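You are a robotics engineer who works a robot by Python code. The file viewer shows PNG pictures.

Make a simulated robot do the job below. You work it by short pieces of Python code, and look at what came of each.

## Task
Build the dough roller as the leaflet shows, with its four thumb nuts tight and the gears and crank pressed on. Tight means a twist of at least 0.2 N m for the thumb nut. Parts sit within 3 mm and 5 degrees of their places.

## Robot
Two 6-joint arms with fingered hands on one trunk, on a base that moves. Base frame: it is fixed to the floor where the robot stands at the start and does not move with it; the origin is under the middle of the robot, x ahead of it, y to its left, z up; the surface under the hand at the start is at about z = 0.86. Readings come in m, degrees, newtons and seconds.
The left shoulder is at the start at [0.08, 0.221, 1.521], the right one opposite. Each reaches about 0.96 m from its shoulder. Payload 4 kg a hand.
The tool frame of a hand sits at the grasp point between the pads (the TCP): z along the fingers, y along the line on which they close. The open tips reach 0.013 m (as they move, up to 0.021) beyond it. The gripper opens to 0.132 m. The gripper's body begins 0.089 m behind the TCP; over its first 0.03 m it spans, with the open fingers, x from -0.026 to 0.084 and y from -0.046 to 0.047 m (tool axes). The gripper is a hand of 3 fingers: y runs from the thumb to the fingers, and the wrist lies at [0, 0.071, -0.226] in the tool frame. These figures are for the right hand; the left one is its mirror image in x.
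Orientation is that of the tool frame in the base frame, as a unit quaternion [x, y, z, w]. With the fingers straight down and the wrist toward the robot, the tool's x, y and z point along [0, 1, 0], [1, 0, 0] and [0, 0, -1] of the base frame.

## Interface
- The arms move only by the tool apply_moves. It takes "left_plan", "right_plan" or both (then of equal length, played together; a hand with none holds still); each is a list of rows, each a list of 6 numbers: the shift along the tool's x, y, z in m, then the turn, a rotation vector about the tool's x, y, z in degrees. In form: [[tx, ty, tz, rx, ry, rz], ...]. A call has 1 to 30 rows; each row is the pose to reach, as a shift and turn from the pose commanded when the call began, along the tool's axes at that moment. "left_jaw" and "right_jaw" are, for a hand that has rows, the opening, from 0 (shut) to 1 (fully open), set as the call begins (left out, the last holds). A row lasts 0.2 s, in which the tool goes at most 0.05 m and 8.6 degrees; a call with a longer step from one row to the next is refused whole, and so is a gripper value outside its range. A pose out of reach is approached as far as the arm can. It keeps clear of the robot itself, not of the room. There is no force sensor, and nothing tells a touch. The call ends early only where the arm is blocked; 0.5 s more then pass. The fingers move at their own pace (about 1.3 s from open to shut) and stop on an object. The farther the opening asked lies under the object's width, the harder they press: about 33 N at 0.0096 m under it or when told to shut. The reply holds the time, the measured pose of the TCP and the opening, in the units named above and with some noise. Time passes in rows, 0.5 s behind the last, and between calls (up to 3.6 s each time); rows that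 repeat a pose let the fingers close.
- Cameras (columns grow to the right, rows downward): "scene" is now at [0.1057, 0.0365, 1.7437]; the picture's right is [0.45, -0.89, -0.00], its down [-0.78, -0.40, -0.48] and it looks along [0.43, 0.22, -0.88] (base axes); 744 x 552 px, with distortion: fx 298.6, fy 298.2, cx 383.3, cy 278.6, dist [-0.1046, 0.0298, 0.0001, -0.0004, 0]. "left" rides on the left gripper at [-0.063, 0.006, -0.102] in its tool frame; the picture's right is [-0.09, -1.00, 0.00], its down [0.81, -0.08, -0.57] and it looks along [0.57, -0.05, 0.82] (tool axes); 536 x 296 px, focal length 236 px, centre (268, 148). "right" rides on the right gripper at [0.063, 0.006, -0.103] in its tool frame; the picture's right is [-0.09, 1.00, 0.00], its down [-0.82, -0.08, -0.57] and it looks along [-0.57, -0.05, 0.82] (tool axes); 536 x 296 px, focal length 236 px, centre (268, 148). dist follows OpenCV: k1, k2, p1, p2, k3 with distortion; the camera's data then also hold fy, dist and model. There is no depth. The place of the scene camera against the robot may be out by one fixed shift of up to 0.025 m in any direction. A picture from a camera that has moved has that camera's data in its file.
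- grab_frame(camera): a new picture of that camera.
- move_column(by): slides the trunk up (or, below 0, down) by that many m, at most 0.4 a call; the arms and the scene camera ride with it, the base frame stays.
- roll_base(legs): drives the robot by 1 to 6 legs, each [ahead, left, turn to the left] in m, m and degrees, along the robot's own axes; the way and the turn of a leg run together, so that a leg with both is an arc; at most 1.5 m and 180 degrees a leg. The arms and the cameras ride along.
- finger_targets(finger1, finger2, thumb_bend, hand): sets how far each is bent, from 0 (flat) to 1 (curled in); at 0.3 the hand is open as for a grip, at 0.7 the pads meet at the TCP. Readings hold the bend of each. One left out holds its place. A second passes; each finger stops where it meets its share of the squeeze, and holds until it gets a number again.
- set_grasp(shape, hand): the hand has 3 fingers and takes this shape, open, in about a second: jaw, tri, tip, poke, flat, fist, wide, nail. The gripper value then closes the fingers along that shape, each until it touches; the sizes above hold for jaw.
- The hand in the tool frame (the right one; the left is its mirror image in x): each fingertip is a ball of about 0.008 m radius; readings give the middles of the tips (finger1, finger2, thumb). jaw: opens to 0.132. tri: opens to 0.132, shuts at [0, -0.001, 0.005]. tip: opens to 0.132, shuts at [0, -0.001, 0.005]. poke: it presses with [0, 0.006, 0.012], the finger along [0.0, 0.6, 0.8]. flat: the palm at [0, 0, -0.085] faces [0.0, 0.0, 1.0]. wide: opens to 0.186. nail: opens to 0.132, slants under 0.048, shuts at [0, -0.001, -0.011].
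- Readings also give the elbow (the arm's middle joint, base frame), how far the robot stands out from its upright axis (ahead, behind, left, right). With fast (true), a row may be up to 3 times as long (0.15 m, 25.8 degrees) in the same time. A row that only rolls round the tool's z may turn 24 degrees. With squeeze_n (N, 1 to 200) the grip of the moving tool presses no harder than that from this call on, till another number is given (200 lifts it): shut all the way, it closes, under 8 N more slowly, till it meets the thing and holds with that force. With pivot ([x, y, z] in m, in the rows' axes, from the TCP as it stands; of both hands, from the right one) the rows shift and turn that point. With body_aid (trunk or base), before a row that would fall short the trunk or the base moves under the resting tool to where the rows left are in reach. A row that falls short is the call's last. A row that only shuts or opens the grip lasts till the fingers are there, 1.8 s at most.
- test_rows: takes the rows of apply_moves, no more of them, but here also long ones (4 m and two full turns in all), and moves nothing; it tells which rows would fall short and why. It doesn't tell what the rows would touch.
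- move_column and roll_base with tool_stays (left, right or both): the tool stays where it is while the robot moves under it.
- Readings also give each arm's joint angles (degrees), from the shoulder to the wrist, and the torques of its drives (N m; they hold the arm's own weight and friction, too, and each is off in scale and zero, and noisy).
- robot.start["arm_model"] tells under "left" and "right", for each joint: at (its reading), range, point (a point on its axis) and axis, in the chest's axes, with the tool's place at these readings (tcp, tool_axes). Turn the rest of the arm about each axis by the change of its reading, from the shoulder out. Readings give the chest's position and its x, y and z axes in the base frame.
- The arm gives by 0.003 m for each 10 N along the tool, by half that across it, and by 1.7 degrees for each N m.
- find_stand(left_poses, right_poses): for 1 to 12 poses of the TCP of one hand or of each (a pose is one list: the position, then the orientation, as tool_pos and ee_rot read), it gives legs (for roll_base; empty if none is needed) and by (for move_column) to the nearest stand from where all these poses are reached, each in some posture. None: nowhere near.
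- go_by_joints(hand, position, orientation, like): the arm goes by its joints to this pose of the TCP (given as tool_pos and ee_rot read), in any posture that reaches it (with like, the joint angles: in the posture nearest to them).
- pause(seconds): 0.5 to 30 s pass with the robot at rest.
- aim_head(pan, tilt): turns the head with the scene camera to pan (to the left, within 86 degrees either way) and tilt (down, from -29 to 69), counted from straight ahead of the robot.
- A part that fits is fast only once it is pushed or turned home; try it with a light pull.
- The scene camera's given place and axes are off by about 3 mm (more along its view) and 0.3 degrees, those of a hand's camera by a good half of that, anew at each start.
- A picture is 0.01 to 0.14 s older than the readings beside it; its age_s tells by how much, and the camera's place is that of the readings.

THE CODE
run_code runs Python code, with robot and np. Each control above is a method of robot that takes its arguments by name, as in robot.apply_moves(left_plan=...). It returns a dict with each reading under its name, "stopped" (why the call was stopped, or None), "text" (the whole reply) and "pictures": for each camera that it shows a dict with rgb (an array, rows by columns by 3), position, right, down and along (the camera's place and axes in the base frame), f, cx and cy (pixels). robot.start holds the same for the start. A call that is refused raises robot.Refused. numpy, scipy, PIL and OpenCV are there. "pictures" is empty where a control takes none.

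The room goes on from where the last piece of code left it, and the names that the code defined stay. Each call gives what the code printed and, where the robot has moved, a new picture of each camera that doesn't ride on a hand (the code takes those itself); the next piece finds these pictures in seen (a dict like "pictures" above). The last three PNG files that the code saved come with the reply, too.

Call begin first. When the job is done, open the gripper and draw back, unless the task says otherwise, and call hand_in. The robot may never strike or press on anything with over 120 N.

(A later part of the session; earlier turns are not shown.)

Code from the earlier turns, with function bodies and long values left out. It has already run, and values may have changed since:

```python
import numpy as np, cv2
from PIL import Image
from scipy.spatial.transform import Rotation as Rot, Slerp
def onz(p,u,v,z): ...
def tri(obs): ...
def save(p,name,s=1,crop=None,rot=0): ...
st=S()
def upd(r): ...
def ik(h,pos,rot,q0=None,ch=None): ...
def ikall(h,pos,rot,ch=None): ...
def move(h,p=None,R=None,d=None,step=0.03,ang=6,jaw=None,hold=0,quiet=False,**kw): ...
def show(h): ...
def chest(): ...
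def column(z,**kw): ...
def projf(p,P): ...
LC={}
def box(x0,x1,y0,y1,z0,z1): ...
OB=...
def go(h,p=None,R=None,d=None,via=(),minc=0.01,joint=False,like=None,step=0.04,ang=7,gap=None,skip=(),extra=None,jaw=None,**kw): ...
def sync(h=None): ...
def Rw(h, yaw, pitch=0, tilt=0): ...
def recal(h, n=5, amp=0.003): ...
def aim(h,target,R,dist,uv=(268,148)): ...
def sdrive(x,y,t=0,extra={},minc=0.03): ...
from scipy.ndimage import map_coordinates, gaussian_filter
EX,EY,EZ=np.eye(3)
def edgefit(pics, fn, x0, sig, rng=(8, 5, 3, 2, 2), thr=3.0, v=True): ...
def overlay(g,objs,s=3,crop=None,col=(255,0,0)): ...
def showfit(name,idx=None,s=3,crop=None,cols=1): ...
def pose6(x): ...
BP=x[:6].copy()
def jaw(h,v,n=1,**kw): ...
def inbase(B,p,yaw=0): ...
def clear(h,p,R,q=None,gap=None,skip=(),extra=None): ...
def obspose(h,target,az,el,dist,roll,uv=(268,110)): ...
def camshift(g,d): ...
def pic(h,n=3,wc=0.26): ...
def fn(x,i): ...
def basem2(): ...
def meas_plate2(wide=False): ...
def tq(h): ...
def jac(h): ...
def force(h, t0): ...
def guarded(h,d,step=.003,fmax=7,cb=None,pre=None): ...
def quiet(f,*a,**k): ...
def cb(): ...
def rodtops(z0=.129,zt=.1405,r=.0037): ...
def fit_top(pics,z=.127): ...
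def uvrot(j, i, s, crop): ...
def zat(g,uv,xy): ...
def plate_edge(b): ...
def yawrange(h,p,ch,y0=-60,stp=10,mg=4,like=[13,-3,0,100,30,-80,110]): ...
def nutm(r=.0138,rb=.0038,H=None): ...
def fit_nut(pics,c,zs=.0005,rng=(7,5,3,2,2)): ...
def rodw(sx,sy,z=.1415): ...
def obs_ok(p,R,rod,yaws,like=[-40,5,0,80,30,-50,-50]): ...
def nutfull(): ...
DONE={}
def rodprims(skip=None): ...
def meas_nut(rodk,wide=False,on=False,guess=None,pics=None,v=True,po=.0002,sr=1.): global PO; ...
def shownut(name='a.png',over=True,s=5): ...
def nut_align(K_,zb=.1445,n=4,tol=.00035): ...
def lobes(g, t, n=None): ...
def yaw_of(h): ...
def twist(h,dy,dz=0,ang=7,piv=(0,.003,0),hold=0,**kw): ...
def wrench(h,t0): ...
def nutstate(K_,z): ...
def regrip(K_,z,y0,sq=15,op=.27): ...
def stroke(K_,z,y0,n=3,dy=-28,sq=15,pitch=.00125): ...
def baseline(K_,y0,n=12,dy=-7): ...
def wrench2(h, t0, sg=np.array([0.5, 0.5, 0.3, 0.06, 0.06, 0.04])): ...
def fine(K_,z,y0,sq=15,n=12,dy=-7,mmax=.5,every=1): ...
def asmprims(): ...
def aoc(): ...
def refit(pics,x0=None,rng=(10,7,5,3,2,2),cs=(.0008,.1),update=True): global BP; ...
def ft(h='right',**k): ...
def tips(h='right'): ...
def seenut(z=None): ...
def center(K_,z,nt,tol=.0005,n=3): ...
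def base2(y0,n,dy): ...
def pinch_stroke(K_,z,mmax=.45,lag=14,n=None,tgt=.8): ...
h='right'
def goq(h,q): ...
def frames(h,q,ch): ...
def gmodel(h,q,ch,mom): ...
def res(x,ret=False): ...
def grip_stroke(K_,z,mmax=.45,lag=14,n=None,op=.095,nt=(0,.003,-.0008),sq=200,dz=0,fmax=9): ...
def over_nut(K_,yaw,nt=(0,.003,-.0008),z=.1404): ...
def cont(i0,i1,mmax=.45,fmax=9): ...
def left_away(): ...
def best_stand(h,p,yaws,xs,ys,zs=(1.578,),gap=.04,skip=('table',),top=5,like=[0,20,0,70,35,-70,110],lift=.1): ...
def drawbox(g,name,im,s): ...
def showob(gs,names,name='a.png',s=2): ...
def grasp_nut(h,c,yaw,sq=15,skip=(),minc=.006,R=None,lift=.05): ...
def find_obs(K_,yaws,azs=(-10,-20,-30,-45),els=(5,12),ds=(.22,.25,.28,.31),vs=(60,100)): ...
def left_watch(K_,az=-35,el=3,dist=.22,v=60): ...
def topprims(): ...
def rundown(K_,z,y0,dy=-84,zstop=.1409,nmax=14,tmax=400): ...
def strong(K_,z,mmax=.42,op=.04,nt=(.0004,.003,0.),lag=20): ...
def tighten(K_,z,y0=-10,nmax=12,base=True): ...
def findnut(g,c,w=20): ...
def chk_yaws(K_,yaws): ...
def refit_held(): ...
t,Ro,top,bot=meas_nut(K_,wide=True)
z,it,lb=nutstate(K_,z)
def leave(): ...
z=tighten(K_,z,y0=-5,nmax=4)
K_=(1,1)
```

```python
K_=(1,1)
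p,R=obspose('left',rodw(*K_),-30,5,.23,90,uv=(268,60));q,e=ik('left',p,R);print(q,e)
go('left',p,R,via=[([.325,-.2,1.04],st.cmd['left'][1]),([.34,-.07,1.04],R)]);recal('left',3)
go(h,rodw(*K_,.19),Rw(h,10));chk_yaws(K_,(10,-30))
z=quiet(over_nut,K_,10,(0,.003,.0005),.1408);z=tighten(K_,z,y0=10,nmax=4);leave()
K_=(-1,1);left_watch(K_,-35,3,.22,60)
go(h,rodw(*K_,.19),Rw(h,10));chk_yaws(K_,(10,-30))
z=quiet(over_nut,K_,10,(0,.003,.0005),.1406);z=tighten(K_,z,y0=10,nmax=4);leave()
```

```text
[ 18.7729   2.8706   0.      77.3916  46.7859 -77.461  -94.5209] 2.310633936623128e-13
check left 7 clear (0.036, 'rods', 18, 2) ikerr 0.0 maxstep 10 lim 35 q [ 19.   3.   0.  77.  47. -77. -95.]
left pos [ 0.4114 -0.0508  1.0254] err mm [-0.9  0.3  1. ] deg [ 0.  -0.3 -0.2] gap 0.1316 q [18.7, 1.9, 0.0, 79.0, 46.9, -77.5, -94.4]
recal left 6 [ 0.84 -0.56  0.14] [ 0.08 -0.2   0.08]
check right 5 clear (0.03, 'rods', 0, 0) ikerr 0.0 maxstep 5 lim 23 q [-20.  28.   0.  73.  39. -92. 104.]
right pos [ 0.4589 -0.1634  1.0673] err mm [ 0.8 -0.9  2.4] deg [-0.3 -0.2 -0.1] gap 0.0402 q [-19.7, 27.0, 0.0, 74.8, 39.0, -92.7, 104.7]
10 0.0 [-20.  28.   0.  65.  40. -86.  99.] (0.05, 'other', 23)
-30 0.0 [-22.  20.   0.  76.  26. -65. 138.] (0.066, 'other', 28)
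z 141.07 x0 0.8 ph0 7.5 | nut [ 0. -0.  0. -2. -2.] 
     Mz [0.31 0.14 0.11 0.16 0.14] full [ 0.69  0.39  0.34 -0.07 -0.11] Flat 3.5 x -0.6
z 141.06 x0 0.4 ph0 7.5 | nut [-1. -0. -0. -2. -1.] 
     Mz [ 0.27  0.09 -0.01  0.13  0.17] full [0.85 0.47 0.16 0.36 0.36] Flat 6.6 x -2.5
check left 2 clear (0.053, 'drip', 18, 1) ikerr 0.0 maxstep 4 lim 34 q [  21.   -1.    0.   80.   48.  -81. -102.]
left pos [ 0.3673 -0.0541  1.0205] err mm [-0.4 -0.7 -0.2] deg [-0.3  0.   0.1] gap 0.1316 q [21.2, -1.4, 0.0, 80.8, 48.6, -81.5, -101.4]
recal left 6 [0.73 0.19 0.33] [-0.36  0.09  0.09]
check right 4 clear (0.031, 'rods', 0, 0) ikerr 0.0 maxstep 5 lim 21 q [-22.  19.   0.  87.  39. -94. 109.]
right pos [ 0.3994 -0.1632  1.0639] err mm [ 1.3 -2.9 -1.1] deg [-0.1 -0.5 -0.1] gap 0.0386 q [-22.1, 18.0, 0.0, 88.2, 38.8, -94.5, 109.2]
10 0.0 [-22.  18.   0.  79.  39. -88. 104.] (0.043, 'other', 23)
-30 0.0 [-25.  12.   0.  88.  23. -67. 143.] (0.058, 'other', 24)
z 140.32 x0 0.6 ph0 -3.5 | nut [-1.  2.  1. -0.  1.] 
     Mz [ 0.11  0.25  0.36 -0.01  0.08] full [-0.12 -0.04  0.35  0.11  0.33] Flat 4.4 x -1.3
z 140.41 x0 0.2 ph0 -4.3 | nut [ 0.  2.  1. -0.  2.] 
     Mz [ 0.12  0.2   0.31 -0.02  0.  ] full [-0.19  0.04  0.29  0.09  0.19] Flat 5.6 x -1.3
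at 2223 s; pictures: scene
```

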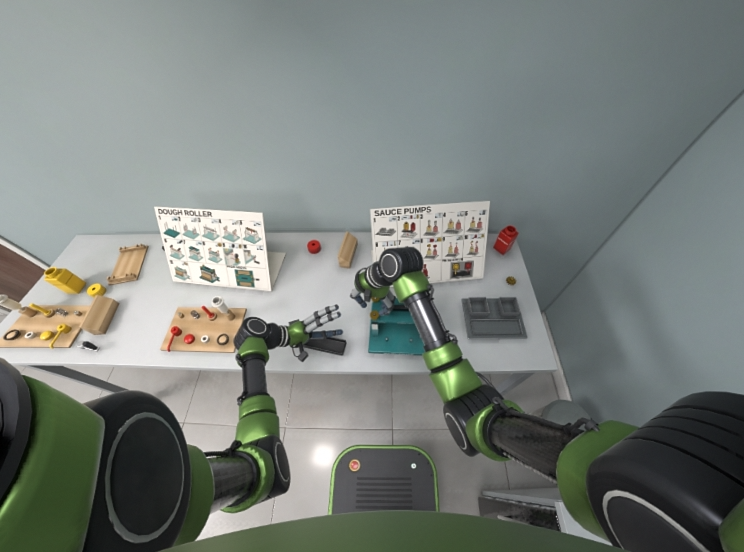

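```python
DONE[(-1,1)]=.1406
go(h,d=[0,0,.03]);left_away()
OB['rods']=box(.378,.474,-.340,-.143,.86,1.02)
go(h,[.42,-.36,1.07],Rw(h,-60,0),via=[([.42,-.25,1.10],Rw(h,-30,0))],jaw=1);a=pic(h,5)
go(h,[.40,-.43,1.0],Rw(h,-60,0),via=[([.40,-.44,1.07],Rw(h,-60,0))],minc=.008) if 0 else None
save(a,'a.png',2)
def shaftw(k,y): return inbase(BP,[0,y,.063 if k=='lo' else .097])[0]
for az,el in((90,30),(70,25),(60,15),(45,15),(35,10)):
  for roll in(-90,0):
    for d in(.17,.21):
        p,R=obspose('right',shaftw('lo',-.11)+[0,0,.015],az,el,d,roll,uv=(268,70));Q=ikall('right',p,R)
        for q in Q[:2]: print(az,el,roll,d,q.round(0),clear(h,p,R,q,.132))
```

```text
check right 1 clear (0.052, 'other', 21, 0) ikerr 0.0 maxstep 4 lim 30 q [-24.  16.   0.  96.  30. -85. 134.]
right pos [ 0.3965 -0.159   1.0944] err mm [-0.1 -3.6 -0.8] deg [-0.3 -0.5  0.2] gap 0.0395 q [-24.2, 15.0, 0.0, 97.6, 29.7, -85.2, 133.6]
check left 6 clear (0.06, 'other', 9, 0) ikerr 0.0 maxstep 4 lim 13 q [  35.    1.    0.  101.   51. -102.  -91.]
left pos [0.3673 0.0402 1.1714] err mm [-2.2 -2.5  1.4] deg [ 0.4 -0.1 -0.1] gap 0.1316 q [35.0, 0.3, 0.0, 102.9, 51.3, -102.7, -90.6]
check right 8 clear (0.037, 'rods', 18, 7) ikerr 0.0 maxstep 4 lim 18 q [ -3.   6.   0. 105.  18. -75. 154.]
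right pos [ 0.4221 -0.3632  1.0715] err mm [ 2.1 -3.2  1.5] deg [-0.1 -0.6  0.2] gap 0.132 q [-2.6, 5.3, 0.0, 106.1, 18.0, -74.8, 153.3]
45 15 -90 0.17 [  24.   25.    0.   41.   36.  -81. -114.] (0.02, 'table', 18)
45 15 -90 0.17 [  24.   25.    0.   41. -144.   81.   66.] (0.02, 'table', 18)
45 15 -90 0.21 [  28.   24.    0.   45.   35.  -86. -115.] (0.018, 'tray', 18)
45 15 -90 0.21 [  28.   24.    0.   45. -145.   86.   65.] (0.018, 'tray', 18)
35 10 -90 0.17 [  26.   16.    0.   52.   43.  -78. -110.] (0.016, 'table', 18)
35 10 -90 0.17 [  26.   16.    0.   52. -137.   78.   70.] (0.016, 'table', 18)
35 10 -90 0.21 [  31.   14.    0.   55.   41.  -83. -112.] (0.015, 'tray', 19)
35 10 -90 0.21 [  31.   14.    0.   55. -139.   83.   68.] (0.015, 'tray', 19)
at 2227 s; pictures: scene, a.png
```

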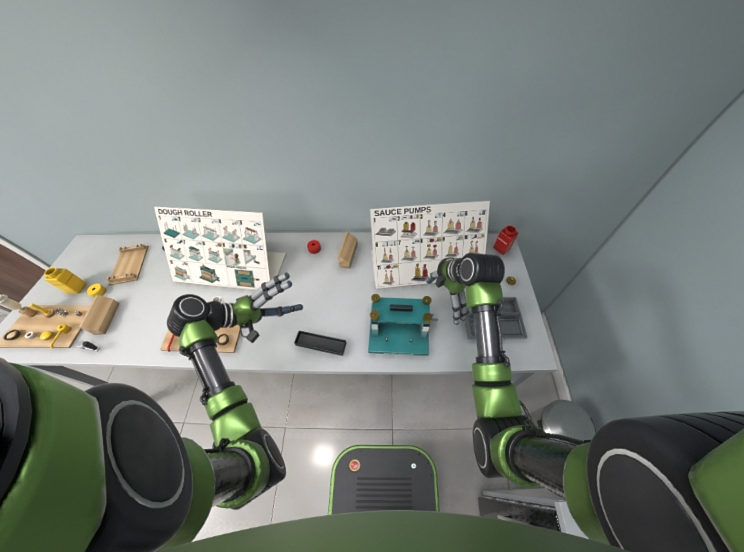

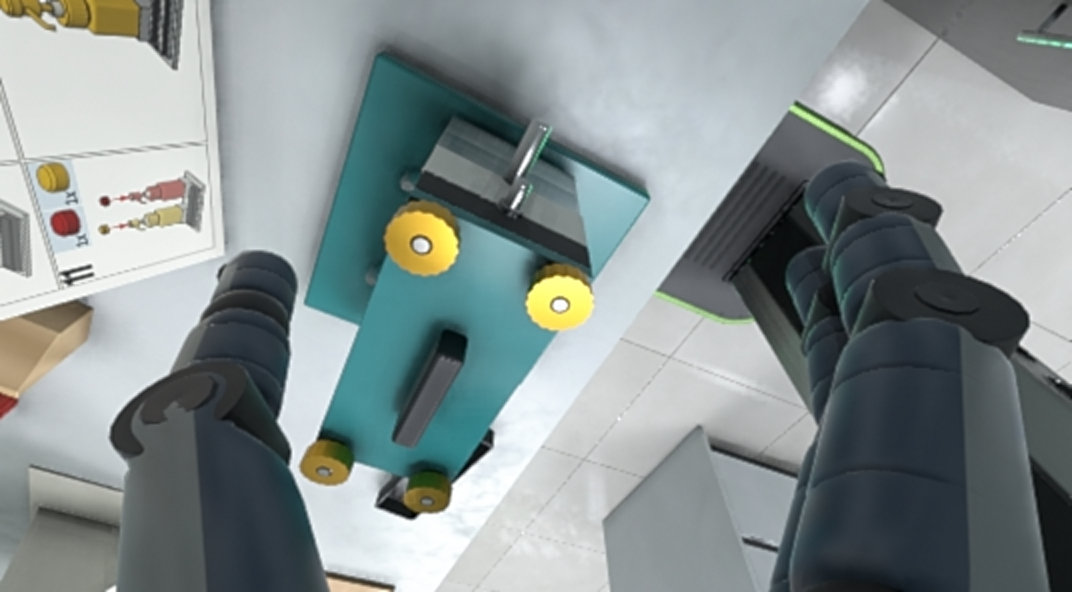

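```python
go(h,[.41,-.41,.975],Rw(h,-62,0),via=[([.41,-.42,1.07],Rw(h,-62,0))],minc=.008);recal(h,3);a=pic(h,5)
go(h,[.45,-.42,.955],Rw(h,-50,0),minc=.008);b=pic(h,5)
SV=[a,b];ims=[]
for g in SV:
    u,v=projf(g,shaftw('lo',-.105)+[0,0,.017])[0].astype(int);ims.append(cv2.resize(g['rgb'][max(v-50,0):max(v-50,0)+100,u-55:u+55],None,fx=7,fy=7,interpolation=cv2.INTER_CUBIC))
save(np.hstack(ims),'a.png')
go(h,[.45,-.45,1.10],Rw(h,-30,10))
sdrive(-.02,-.28)
best_stand(h,np.r_[.626,-.685,.876],(20,0,-20,-40,-60),(-.02,),(-.28,),(1.578,1.52,1.46,1.40),gap=.055,top=10)
```

```text
check right 5 clear (0.027, 'rods', 18, 4) ikerr 0.0 maxstep 5 lim 21 q [  4.   3.   0.  93.  22. -62. 144.]
right pos [ 0.4121 -0.4145  0.9751] err mm [ 2.1 -4.5  0.1] deg [-0.1 -0.2  0.3] gap 0.132 q [4.3, 2.1, 0.0, 93.7, 23.1, -62.1, 142.6]
recal right 6 [ 2.45 -4.3  -0.17] [-0.14 -0.42  0.28]
check right 2 clear (0.031, 'rods', 19, 0) ikerr 0.0 maxstep 8 lim 37 q [  6.  10.   0.  80.  31. -64. 127.]
right pos [ 0.4513 -0.4193  0.9549] err mm [ 1.3  0.7 -0.1] deg [-0.2 -0.  -0.1] gap 0.132 q [6.0, 9.9, 0.0, 80.9, 30.8, -64.0, 126.9]
check right 4 clear (0.036, 'rods', 21, 0) ikerr 0.0 maxstep 6 lim 25 q [ 10.  11.   0. 103.  34. -90. 114.]
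right pos [ 0.45   -0.45    1.0989] err mm [-0.  -0.  -1.1] deg [-0.   0.  -0.5] gap 0.132 q [9.7, 10.5, 0.0, 103.9, 33.6, -89.5, 114.4]
drive clear (0.081, 'rods', 18, 'right')
base [-0.0198 -0.2837 -0.1   ]
((0.044, 'tray', 10), -0.02, -0.28, 1.46, -40, [25, 33, 0, 53, 39, -77, 99])
((0.044, 'tray', 10), -0.02, -0.28, 1.4, -40, [25, 32, 0, 65, 38, -85, 106])
((0.032, 'rbottle', 29), -0.02, -0.28, 1.46, -20, [25, 39, 0, 42, 40, -86, 80])
((0.031, 'tray', 10), -0.02, -0.28, 1.52, -60, [23, 31, 0, 45, 38, -56, 110])
((0.031, 'tray', 10), -0.02, -0.28, 1.46, -60, [23, 28, 0, 61, 34, -66, 119])
((0.031, 'tray', 10), -0.02, -0.28, 1.4, -60, [23, 27, 0, 71, 32, -75, 125])
at 2236 s; pictures: scene, a.png
```

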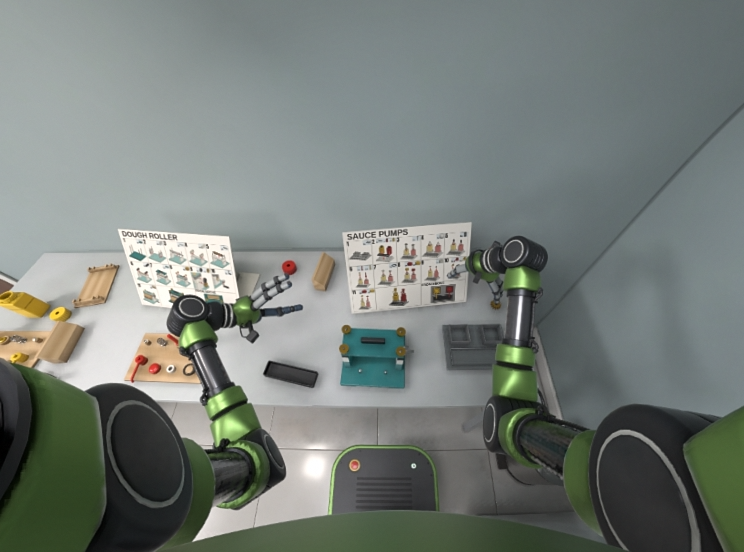

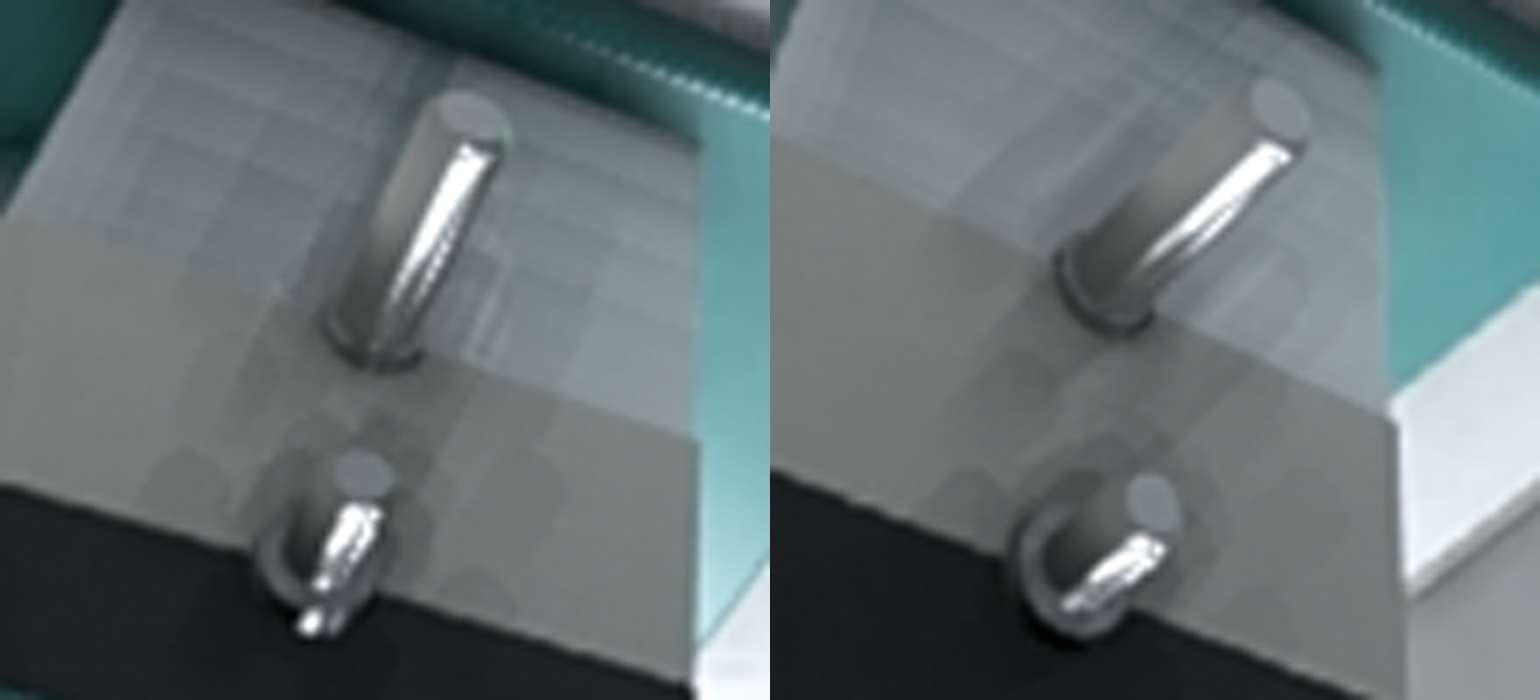

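```python
src='''
def shaftprims(S,which=('lo','up')):
    P=[]
    for k,(x,z,r,ye) in zip(('lo','up'),np.reshape(S,(2,4))):
        if k in which: P+=[('cyl',[x,-.0925,z],[x,ye+.002,z],r)]*3+[('circ',[x,ye,z],-EY,r-.001)]
    return P
def sideprims():
    P=[]
    for z in(.063,.097): P+=[('line',[s*.007,-.089,z],[s*.042,-.089,z],-EY,-EY) for s in(-1,1)]
    return P
'''
open('h37.py','w').write(src);exec(src)
pr=asmprims()+sideprims();oc=aoc()
def fn(x,i):
    g=camshift(SV[i],x[14+6*i:20+6*i]);return g,[(pr,*pose6(x),oc),(shaftprims(x[6:14]),*pose6(x),[])]
x=edgefit(SV,fn,np.r_[BP,0,.063,.0045,-.123,0,.097,.0035,-.105,np.zeros(12)],np.r_[.002,.002,0,0,0,1,[.0005,.0005,.0005,.002]*2,np.tile([.001]*3+[.1]*3,2)],rng=(5,3,2,2))
print(x[:6],(x[6:14]*1e3).round(2),(st.fit['sd'][6:14]*1e3).round(2),x[14:].round(4));SH=x[6:14].copy();showfit('a.png',None,4,(150,0,400,200),2) 
im=np.array(Image.open('a.png'));save(im[:,:],'a.png',.75)
r=upd(robot.move_column(by=-.12,tool_stays='both'));sync();print(chest()[0]);show('left');show('right')
go(h,[.60,-.68,1.0],Rw(h,-40,0),via=[([.56,-.64,1.08],Rw(h,-40,0))],jaw=.6);recal(h,3);a=pic(h,5)
go(h,[.625,-.68,.93],Rw(h,-40,0));b=pic(h,5)
save(np.vstack([a['rgb'],b['rgb']]),'b.png',2)
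```

```text
fit n 461 median px 0.24 inl 0.80
[ 0.4249 -0.2423  0.8749  0.04    0.1    -1.787 ] [   0.56   62.94    4.56 -123.78   -0.07   97.11    3.85 -105.31] [0.15 0.34 0.07 0.34 0.19 0.3  0.08 0.43] [-0.0003  0.      0.0004 -0.0239 -0.0806 -0.0098  0.0003  0.0002  0.0007 -0.021  -0.0986  0.0046]
[-0.0173 -0.2794  1.4577]
left pos [ 0.4757 -0.0417  1.1723] err mm [0. 0. 0.] deg [0. 0. 0.] gap 0.1316 q [35.1, 5.7, 0.0, 117.6, 57.0, -114.6, -73.4]
right pos [ 0.5568 -0.5332  1.1003] err mm [0. 0. 0.] deg [0. 0. 0.] gap 0.132 q [9.9, 18.9, 0.0, 114.5, 35.4, -105.3, 124.8]
check right 6 clear (0.058, 'leaf2', 18, 5) ikerr 0.0 maxstep 7 lim 8 q [ 25.  29.   0.  80.  39. -96. 114.]
right pos [ 0.6023 -0.6796  1.0011] err mm [2.3 0.4 1.1] deg [-0.1 -0.1  0.1] gap 0.0798 q [25.2, 28.2, 0.0, 82.0, 38.7, -96.3, 113.7]
recal right 6 [ 0.87  0.19 -0.1 ] [-0.08 -0.08  0.21]
check right 2 clear (0.052, 'pockets', 9, 1) ikerr 0.0 maxstep 9 lim 25 q [ 24.  31.   0.  65.  38. -85. 106.]
right pos [ 0.6241 -0.6797  0.9287] err mm [-0.9  0.3 -1.3] deg [ 0.   0.3 -0.3] gap 0.0798 q [24.2, 30.4, 0.0, 66.4, 38.3, -85.2, 106.7]
at 2243 s; pictures: scene, a.png, b.png
```

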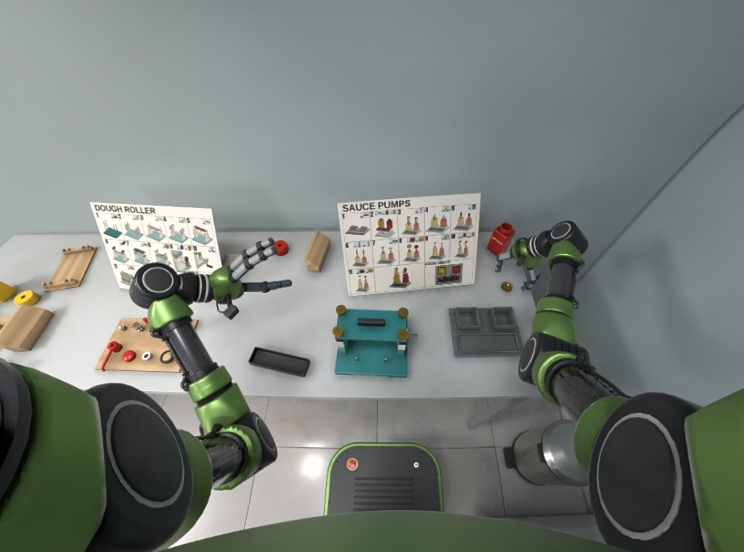

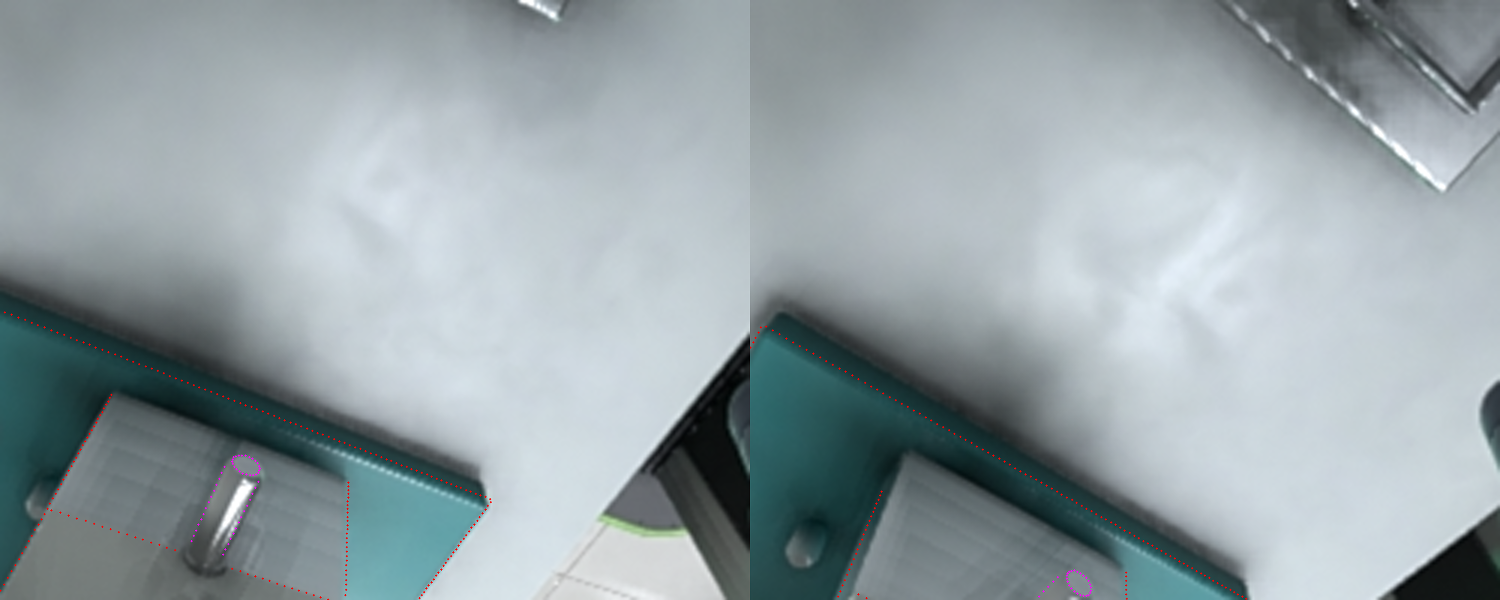

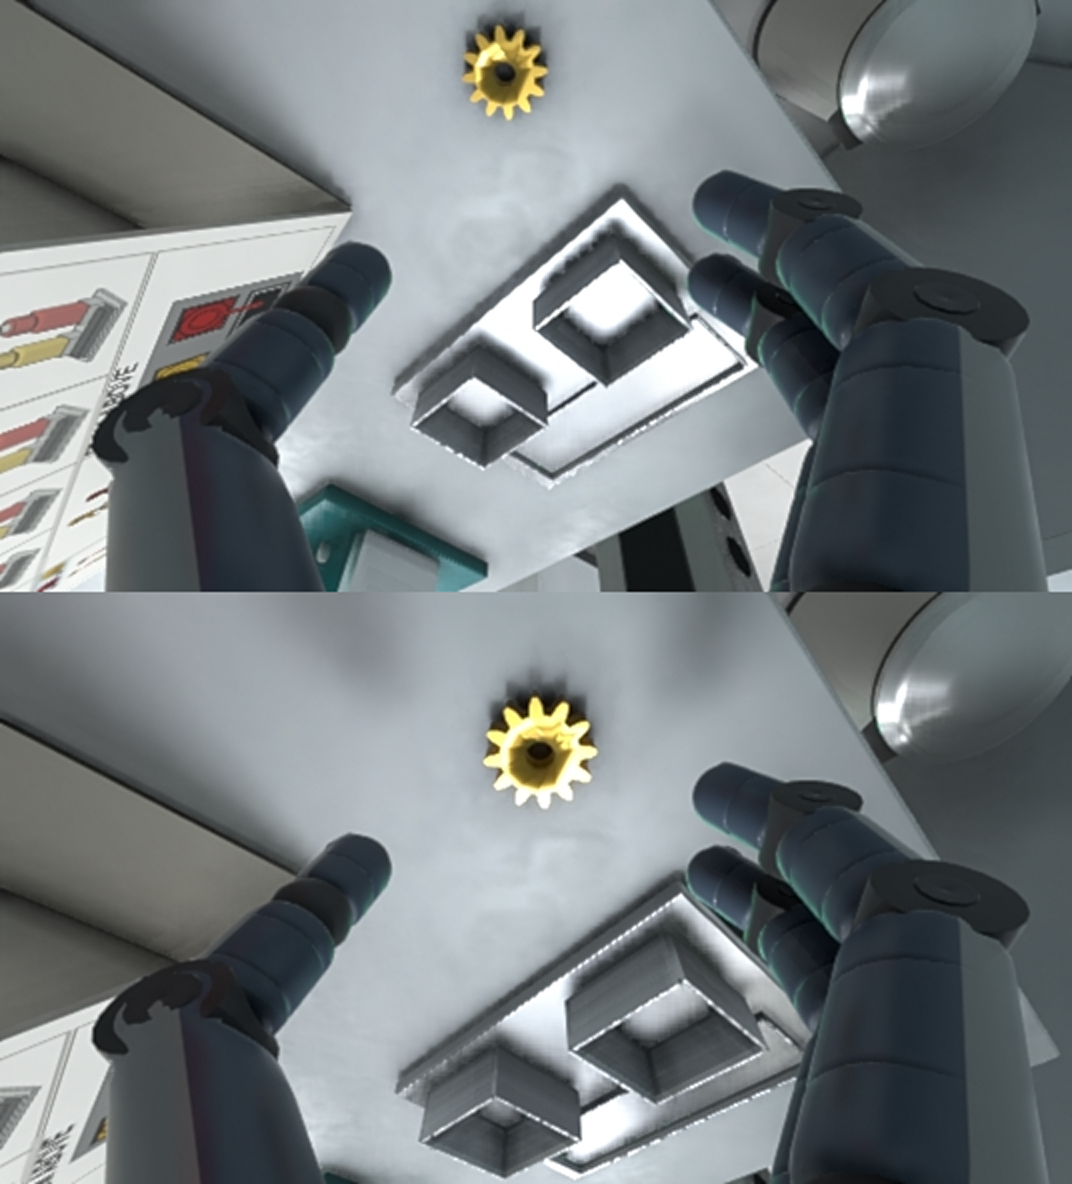

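```python
GV=[a,b];c=onz(b,270,79.5,.870);print(c)
R=Rw(h,-40,0)
go(h,c+R.apply([0,0,0])+[0,0,.022],R,minc=.004);GV.append(pic(h,5))
R=Rw(h,-60,-12);p=c+Rot.from_euler('z',-60,degrees=True).apply([.045,0,.018]);q,e=ik(h,p,R);print(q,e)
go(h,p,R,minc=.004);GV.append(pic(h,5))
ims=[]
for g in GV[2:]:
    u,v=projf(g,c)[0].astype(int);ims.append(cv2.resize(g['rgb'][max(v-48,0):max(v-48,0)+96,u-48:u+48],None,fx=8,fy=8,interpolation=cv2.INTER_CUBIC))
save(np.hstack(ims),'a.png')
```

```text
[ 0.6288 -0.6863  0.87  ]
check right 1 clear (0.017, 'table', 0, 0) ikerr 0.0 maxstep 11 lim 36 q [ 24.  33.   0.  56.  39. -79. 101.]
right pos [ 0.6273 -0.6877  0.891 ] err mm [-1.5 -1.4 -1. ] deg [ 0.1  0.1 -0.3] gap 0.0798 q [24.7, 32.2, 0.0, 57.2, 39.0, -79.6, 101.6]
[ 28.2146  55.2471   0.      12.1102  45.6982 -61.5532 105.4156] 0.4832817925379255
check right 4 clear (0.011, 'table', 0, 3) ikerr 0.5 maxstep 21 lim 10 q [ 28.  55.   0.  12.  46. -62. 105.]
right pos [ 0.6512 -0.7261  0.8873] err mm [-0.1 -0.8 -0.7] deg [ 0.3  0.4 -0.4] gap 0.0798 q [28.6, 51.5, 0.0, 20.0, 44.3, -64.8, 108.8]
at 2246 s; pictures: scene, a.png
```

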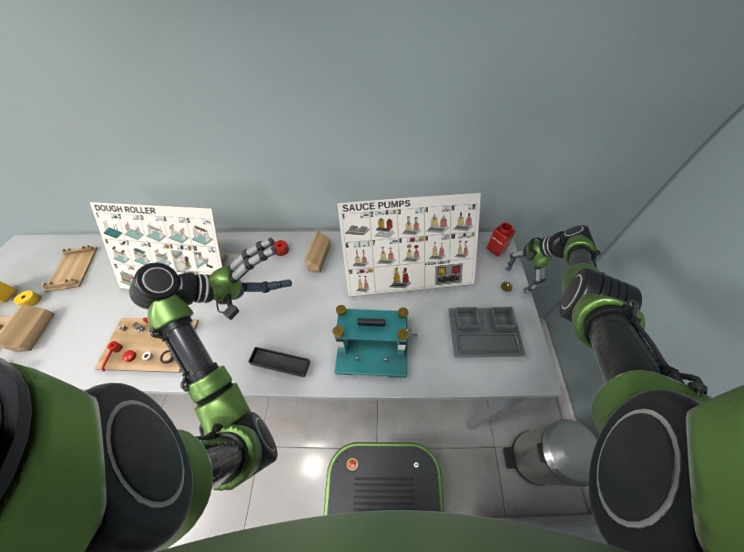

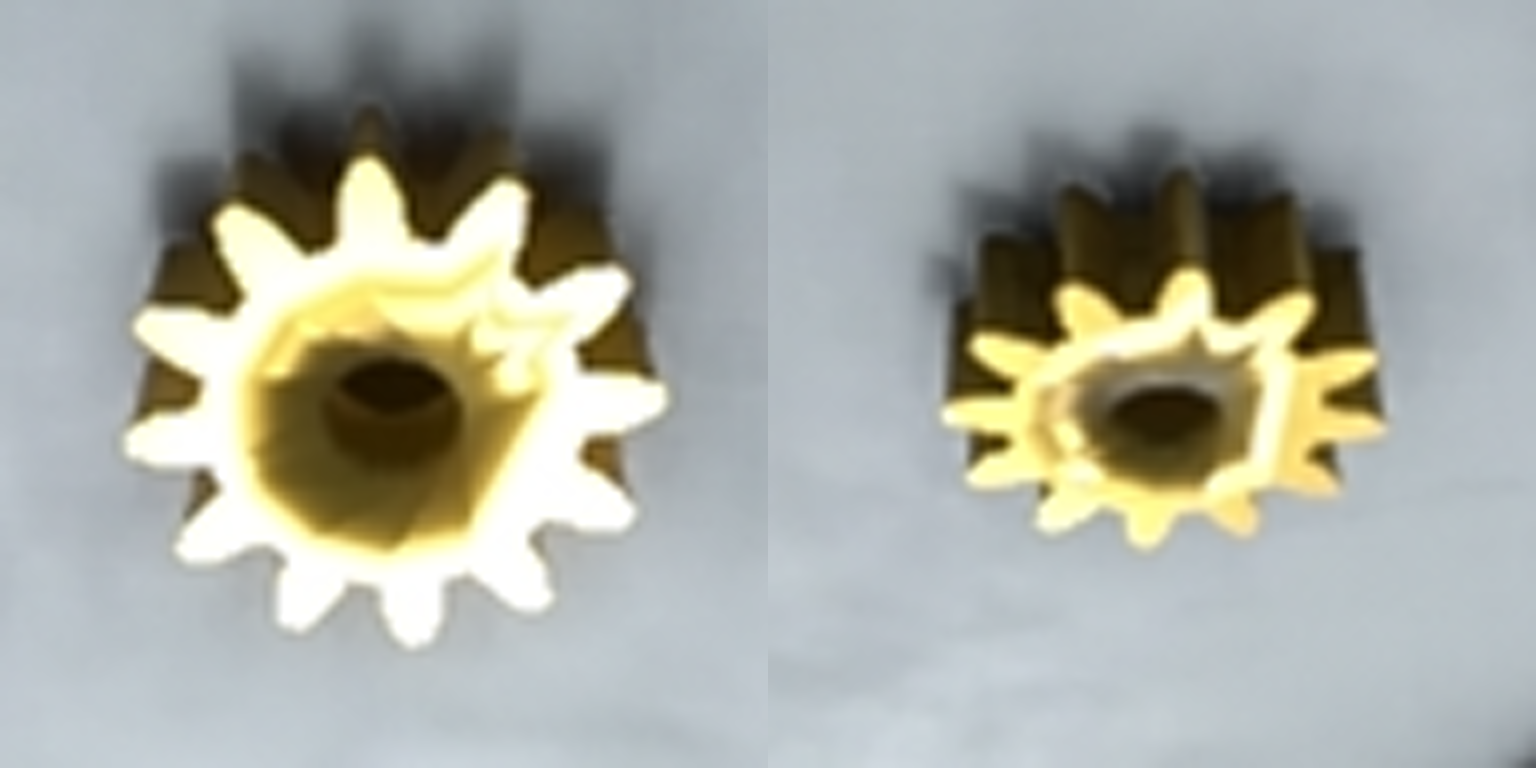

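```python
src='''
def gearm(rt=.0198,rf=.0137,w0=.0046,w1=.0038,w2=.0014,rb=.0046,H=None,n=12):
    P=[('circ',[0,0,0],EZ,rb)];pts=[]
    for k in range(n):
        a=2*np.pi*k/n;u=np.array([np.cos(a),np.sin(a),0]);v=np.array([-u[1],u[0],0])
        pts.append([u*r+v*s*w/2 for s,r,w in((-1,rf,w0),(-1,.017,w1),(-1,rt,w2),(1,rt,w2),(1,.017,w1),(1,rf,w0))])
    for k in range(n):
        q=pts[k]+[pts[(k+1)%n][0]]
        P+=[('line',a,b,EZ,EZ) for a,b in zip(q,q[1:])]
        if H:
            u=(q[2]+q[3])/2;u/=np.linalg.norm(u)
            P+=[('line',q[2]-[0,0,H],q[3]-[0,0,H],u,u)]
    return P
def gearphase(g,t,R,n=12,rr=(.0160,.0175)):
    ang=np.radians(np.arange(0,360,1.5));im=g['rgb'].astype(float).sum(2);Y=0
    for r in np.linspace(*rr,4):
        uv=projf(g,t+R.apply(np.c_[np.cos(ang)*r,np.sin(ang)*r,0*ang]));Y=Y+map_coordinates(im,[uv[:,1],uv[:,0]],order=1)
    return np.degrees(np.angle(np.sum((Y-Y.mean())*np.exp(1j*n*ang))))/n
'''
open('h38.py','w').write(src);exec(src)
c0,e=tri([(GV[0],252.5,36.5),(GV[1],270,80.5),(GV[2],*(projf(GV[2],c)[0].astype(int)-48+np.array([392,405])/8)),(GV[3],*(projf(GV[3],c)[0].astype(int)-48+np.array([1165-768,415])/8))]);print(c0,e)
ph=gearphase(GV[2],c0,Rot.identity());print(ph)
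def fn(x,i): return camshift(GV[1+i],np.r_[x[12+3*i:15+3*i],0,0,0]),[(gearm(*x[6:12]),*pose6(x),[])]
x=edgefit(GV[1:],fn,np.r_[c0,0,0,ph,.0198,.0137,.0046,.0038,.0014,.0046,np.zeros(9)],np.r_[.001,.001,.002,0,0,3,[.0005]*6,[.0007]*9],rng=(3,2,2));print(x[:6],(x[6:]*1e3).round(2));GD=x[6:12].copy();GB=x[:6].copy()
ims=[]
for i in(1,2):
    g,objs=fn(x,i);u,v=projf(g,x[:3])[0].astype(int)
    objs=objs+[([('line',a[1]-[0,0,H],a[2]-[0,0,H],None,None) for a in gearm(*GD)[3::6] for H in(.008,.010,.012)],*pose6(x),[])]
    ims.append(overlay(g,objs,8,(u-48,v-48,u+48,v+48)))
save(np.hstack(ims),'a.png')
```

```text
[ 0.6281 -0.6864  0.8726] [0.0011, 0.0008, 0.0006, 0.0005]
-9.637666968940609
fit n 476 median px 0.10 inl 0.97
[  0.6282  -0.6859   0.873    0.       0.     -10.0034] [19.24 13.62  5.06  4.05  1.72  4.83 -0.3  -0.28 -0.09 -0.03  0.18 -0.13  0.26 -0.16  0.17]
at 2246 s; pictures: a.png
```

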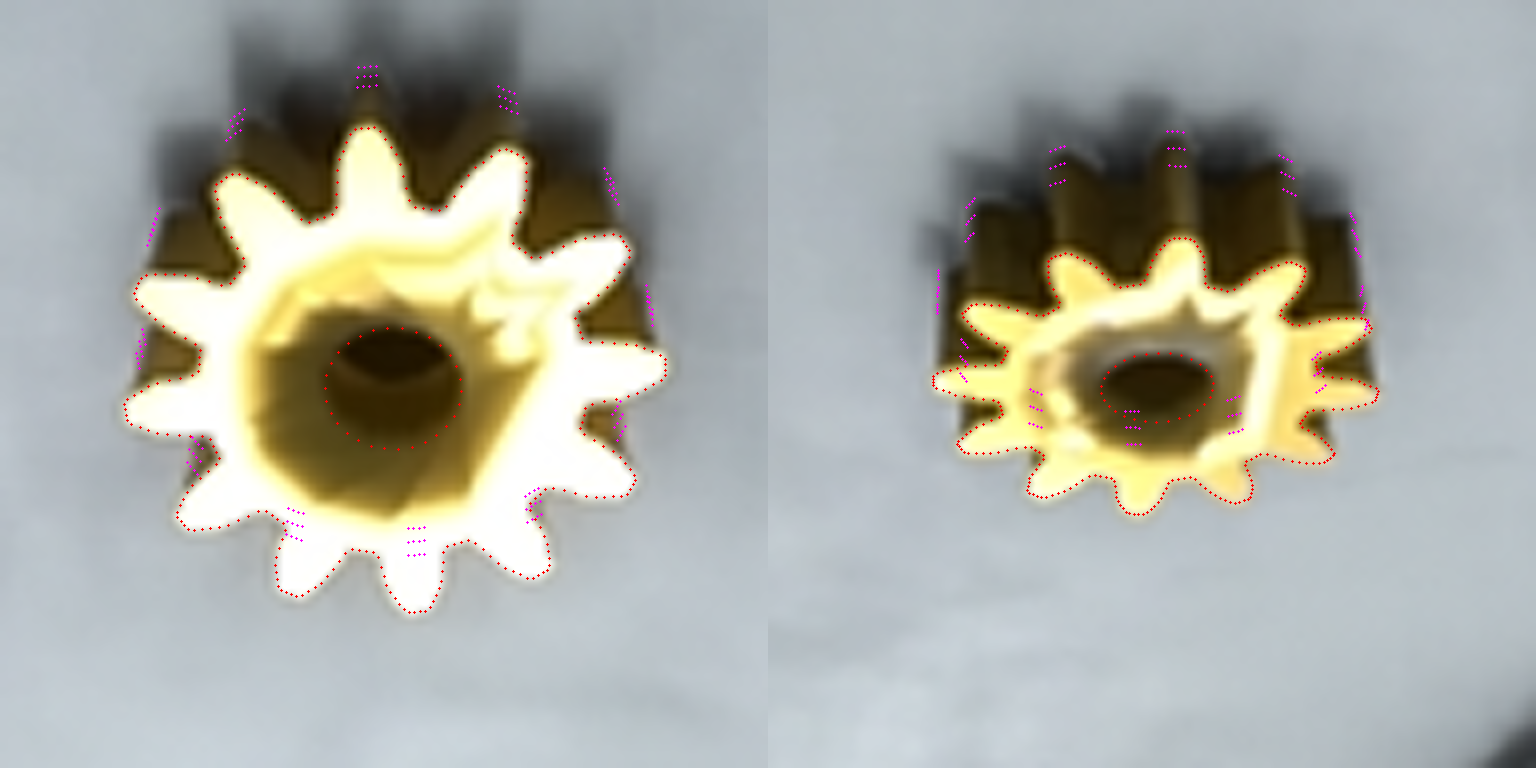

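```python
go(h,[.62,-.69,.96],Rw(h,-45,0),step=.015,minc=.005)
go(h,[.48,-.55,1.13],Rw(h,-30,15),via=[([.58,-.68,1.06],Rw(h,-40,5))])
print({k:(np.round(v[0]-v[1],3).tolist(),np.round(v[0]+v[1],3).tolist()) for k,v in OB.items() if k in('cradle','pockets','tray','leaf1')},LC)
best_stand(h,np.r_[.795,.765,.876],(20,0,-20,-40,-60,-80),(.12,.18),(.72,.82,.90),(1.52,1.46),gap=.055,top=8)
```

```text
check right 6 clear (0.023, 'table', 0, 0) ikerr 0.0 maxstep 16 lim 28 q [ 25.  30.   0.  71.  37. -87. 113.]
right pos [ 0.6194 -0.6899  0.959 ] err mm [-0.6  0.1 -1. ] deg [-0.1  0.2 -0.4] gap 0.0798 q [25.1, 29.7, 0.0, 72.5, 37.1, -87.0, 113.1]
check right 8 clear (0.082, 'leaf2', 18, 0) ikerr 0.0 maxstep 9 lim 3 q [  13.   11.    0.  132.   37. -112.  125.]
right pos [ 0.4785 -0.5472  1.1303] err mm [-1.5  2.8  0.3] deg [ 0.2  0.1 -0.1] gap 0.0798 q [13.7, 10.7, 0.0, 132.7, 37.5, -112.0, 125.1]
{'tray': ([0.385, -0.675, 0.86], [0.55, -0.465, 0.875]), 'cradle': ([0.6, 0.81, 0.86], [0.85, 0.95, 0.935]), 'leaf1': ([0.451, 0.285, 0.994], [0.875, 0.589, 1.002]), 'pockets': ([0.465, -0.67, 0.86], [0.545, -0.49, 0.903])} {'tl': array([0.7822, 0.6317, 1.1251]), 'tr': array([0.7352, 0.2137, 1.1273]), 'bl': array([0.6323, 0.6477, 0.8653]), 'br': array([0.5856, 0.2306, 0.8693])}
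((0.007, 'cradle', 22), 0.12, 0.82, 1.52, -60, [-14, 31, 0, 45, 17, -38, 154])
((0.007, 'cradle', 22), 0.12, 0.82, 1.46, -60, [-14, 28, 0, 61, 13, -51, 159])
((0.007, 'cradle', 22), 0.18, 0.82, 1.52, -60, [-15, 19, 0, 65, 13, -45, 159])
((0.007, 'cradle', 22), 0.12, 0.9, 1.52, -60, [-5, 28, 0, 50, 23, -43, 144])
((0.007, 'cradle', 22), 0.12, 0.9, 1.46, -60, [-5, 25, 0, 65, 19, -54, 149])
((0.007, 'cradle', 22), 0.18, 0.9, 1.52, -60, [-6, 16, 0, 69, 20, -49, 148])
((0.007, 'cradle', 22), 0.18, 0.9, 1.46, -60, [-6, 15, 0, 80, 18, -59, 152])
((-0.006, 'cradle', 22), 0.12, 0.72, 1.46, -40, [-21, 37, 0, 45, 24, -49, 140])
at 2250 s; pictures: scene
```

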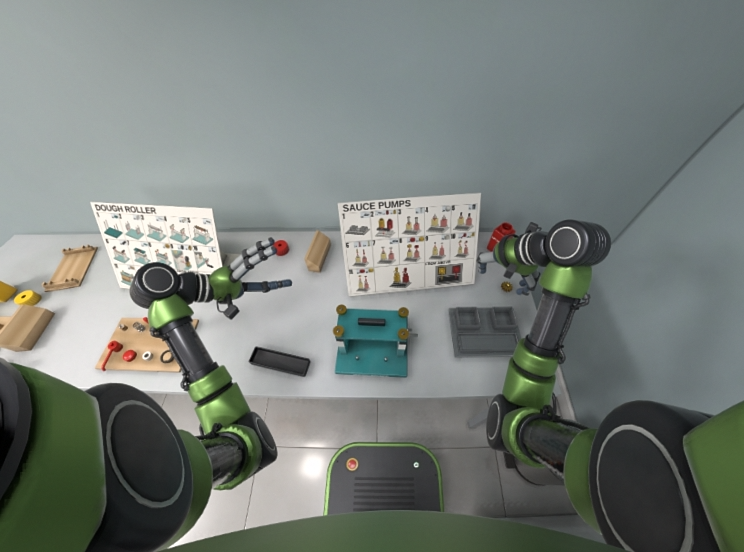

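```python
column(1.53)
sdrive(-.05,.60)
tl,tr,bl,br=[LC[k] for k in('tl','tr','bl','br')]
def lp(u,v): return (tl*(1-u)+tr*u)*(1-v)+(bl*(1-u)+br*u)*v
n_=np.cross(tr-tl,bl-tl);n_/=np.linalg.norm(n_);n_*=np.sign(n_[2])
def leafview(g,u0,u1,v0,v1,res=3500):
    us=np.linspace(u0,u1,int((u1-u0)*.42*res));vs=np.linspace(v0,v1,int((v1-v0)*.3*res));U,V=np.meshgrid(us,vs)
    P=np.array([lp(a,b) for a,b in zip(U.ravel()[:1],V.ravel()[:1])]);P=(tl*(1-U[...,None])+tr*U[...,None])*(1-V[...,None])+(bl*(1-U[...,None])+br*U[...,None])*V[...,None]
    uv=projf(g,P.reshape(-1,3)).astype(np.float32);return cv2.remap(g['rgb'],uv[:,0].reshape(U.shape),uv[:,1].reshape(U.shape),cv2.INTER_CUBIC)
for pit in(70,80,90):
    R=Rw(h,-6,pit);p,R=aim(h,lp(.8,.58),R,.19,(268,90));q,e=ik(h,p,R);print(pit,p,e,q.round(0),clear(h,p,R,q,.132))
```

```text
chest [-0.0166 -0.2792  1.5287]
drive clear (0.15, 'rpump2', 18, 'left')
base [-0.0492  0.6    -0.3   ]
70 [0.5906 0.3134 1.0078] 1.4579959680803312e-12 [ 18.  -2.   0.  87.  75. -54.  18.] (-0.001, 'rpump', 31)
80 [0.5863 0.3139 0.9956] 6.604451624392681e-13 [ 18.  -2.   0.  78.  91. -52.  -5.] (-0.011, 'rpump', 32)
90 [0.5842 0.3141 0.9829] 1.2340225043603102e-11 [ 18.   1.   0.  65. 107. -56. -29.] (-0.028, 'rpump', 28)
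at 2257 s; pictures: scene
```

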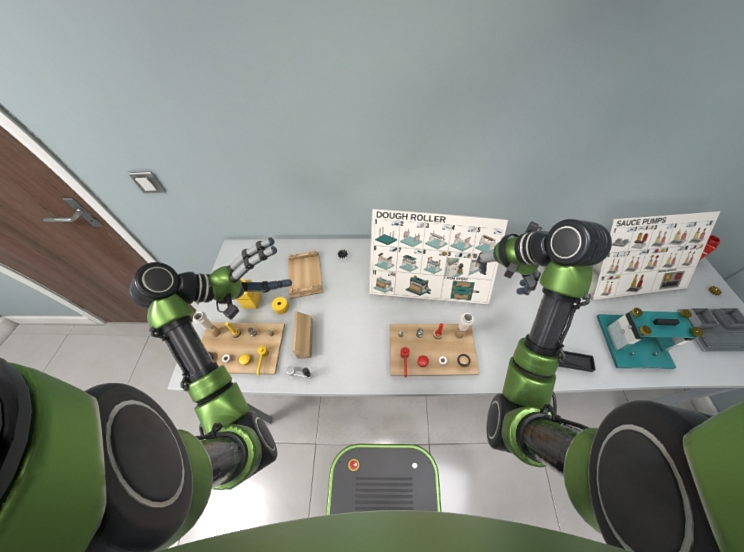

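```python
R=Rw(h,-6,55);p,R=aim(h,lp(.8,.55),R,.19,(268,110));print(p)
go(h,p,R,jaw=1,gap=.132,via=[([.52,.33,1.13],Rw(h,-15,40))]);a=pic(h,6)
save(leafview(a,.58,1.0,.36,.72),'a.png',2)
p,R=aim(h,lp(.62,.82),Rw(h,-6,50),.24,(268,110));q,e=ik(h,p,R);print(p,clear(h,p,R,q,.132))
if clear(h,p,R,q,.132)[0]>.015: go(h,p,R);a=pic(h,6)
save(leafview(a,.0,1.0,.66,1.0),'b.png',1)
```

```text
[0.6183 0.3091 1.04  ]
check right 9 clear (0.028, 'leaf1', 0, 8) ikerr 0.0 maxstep 11 lim 9 q [ 16.   5.   0.  93.  56. -64.  48.]
right pos [0.618  0.3093 1.0398] err mm [-0.2  0.1 -0.2] deg [-0.   0.1 -0. ] gap 0.1303 q [16.8, 4.5, 0.0, 94.0, 55.9, -65.0, 48.4]
[0.5707 0.3883 1.0188] (0.039, 'rpump2', 31)
check right 3 clear (0.039, 'rpump2', 31, 2) ikerr 0.0 maxstep 4 lim 46 q [  6.  -2.   0. 101.  49. -60.  60.]
right pos [0.5706 0.3887 1.019 ] err mm [-0.1  0.4  0.2] deg [-0.2  0.1 -0.1] gap 0.1303 q [6.3, -3.2, 0.0, 101.7, 48.2, -59.7, 60.0]
at 2260 s; pictures: scene, a.png, b.png
```

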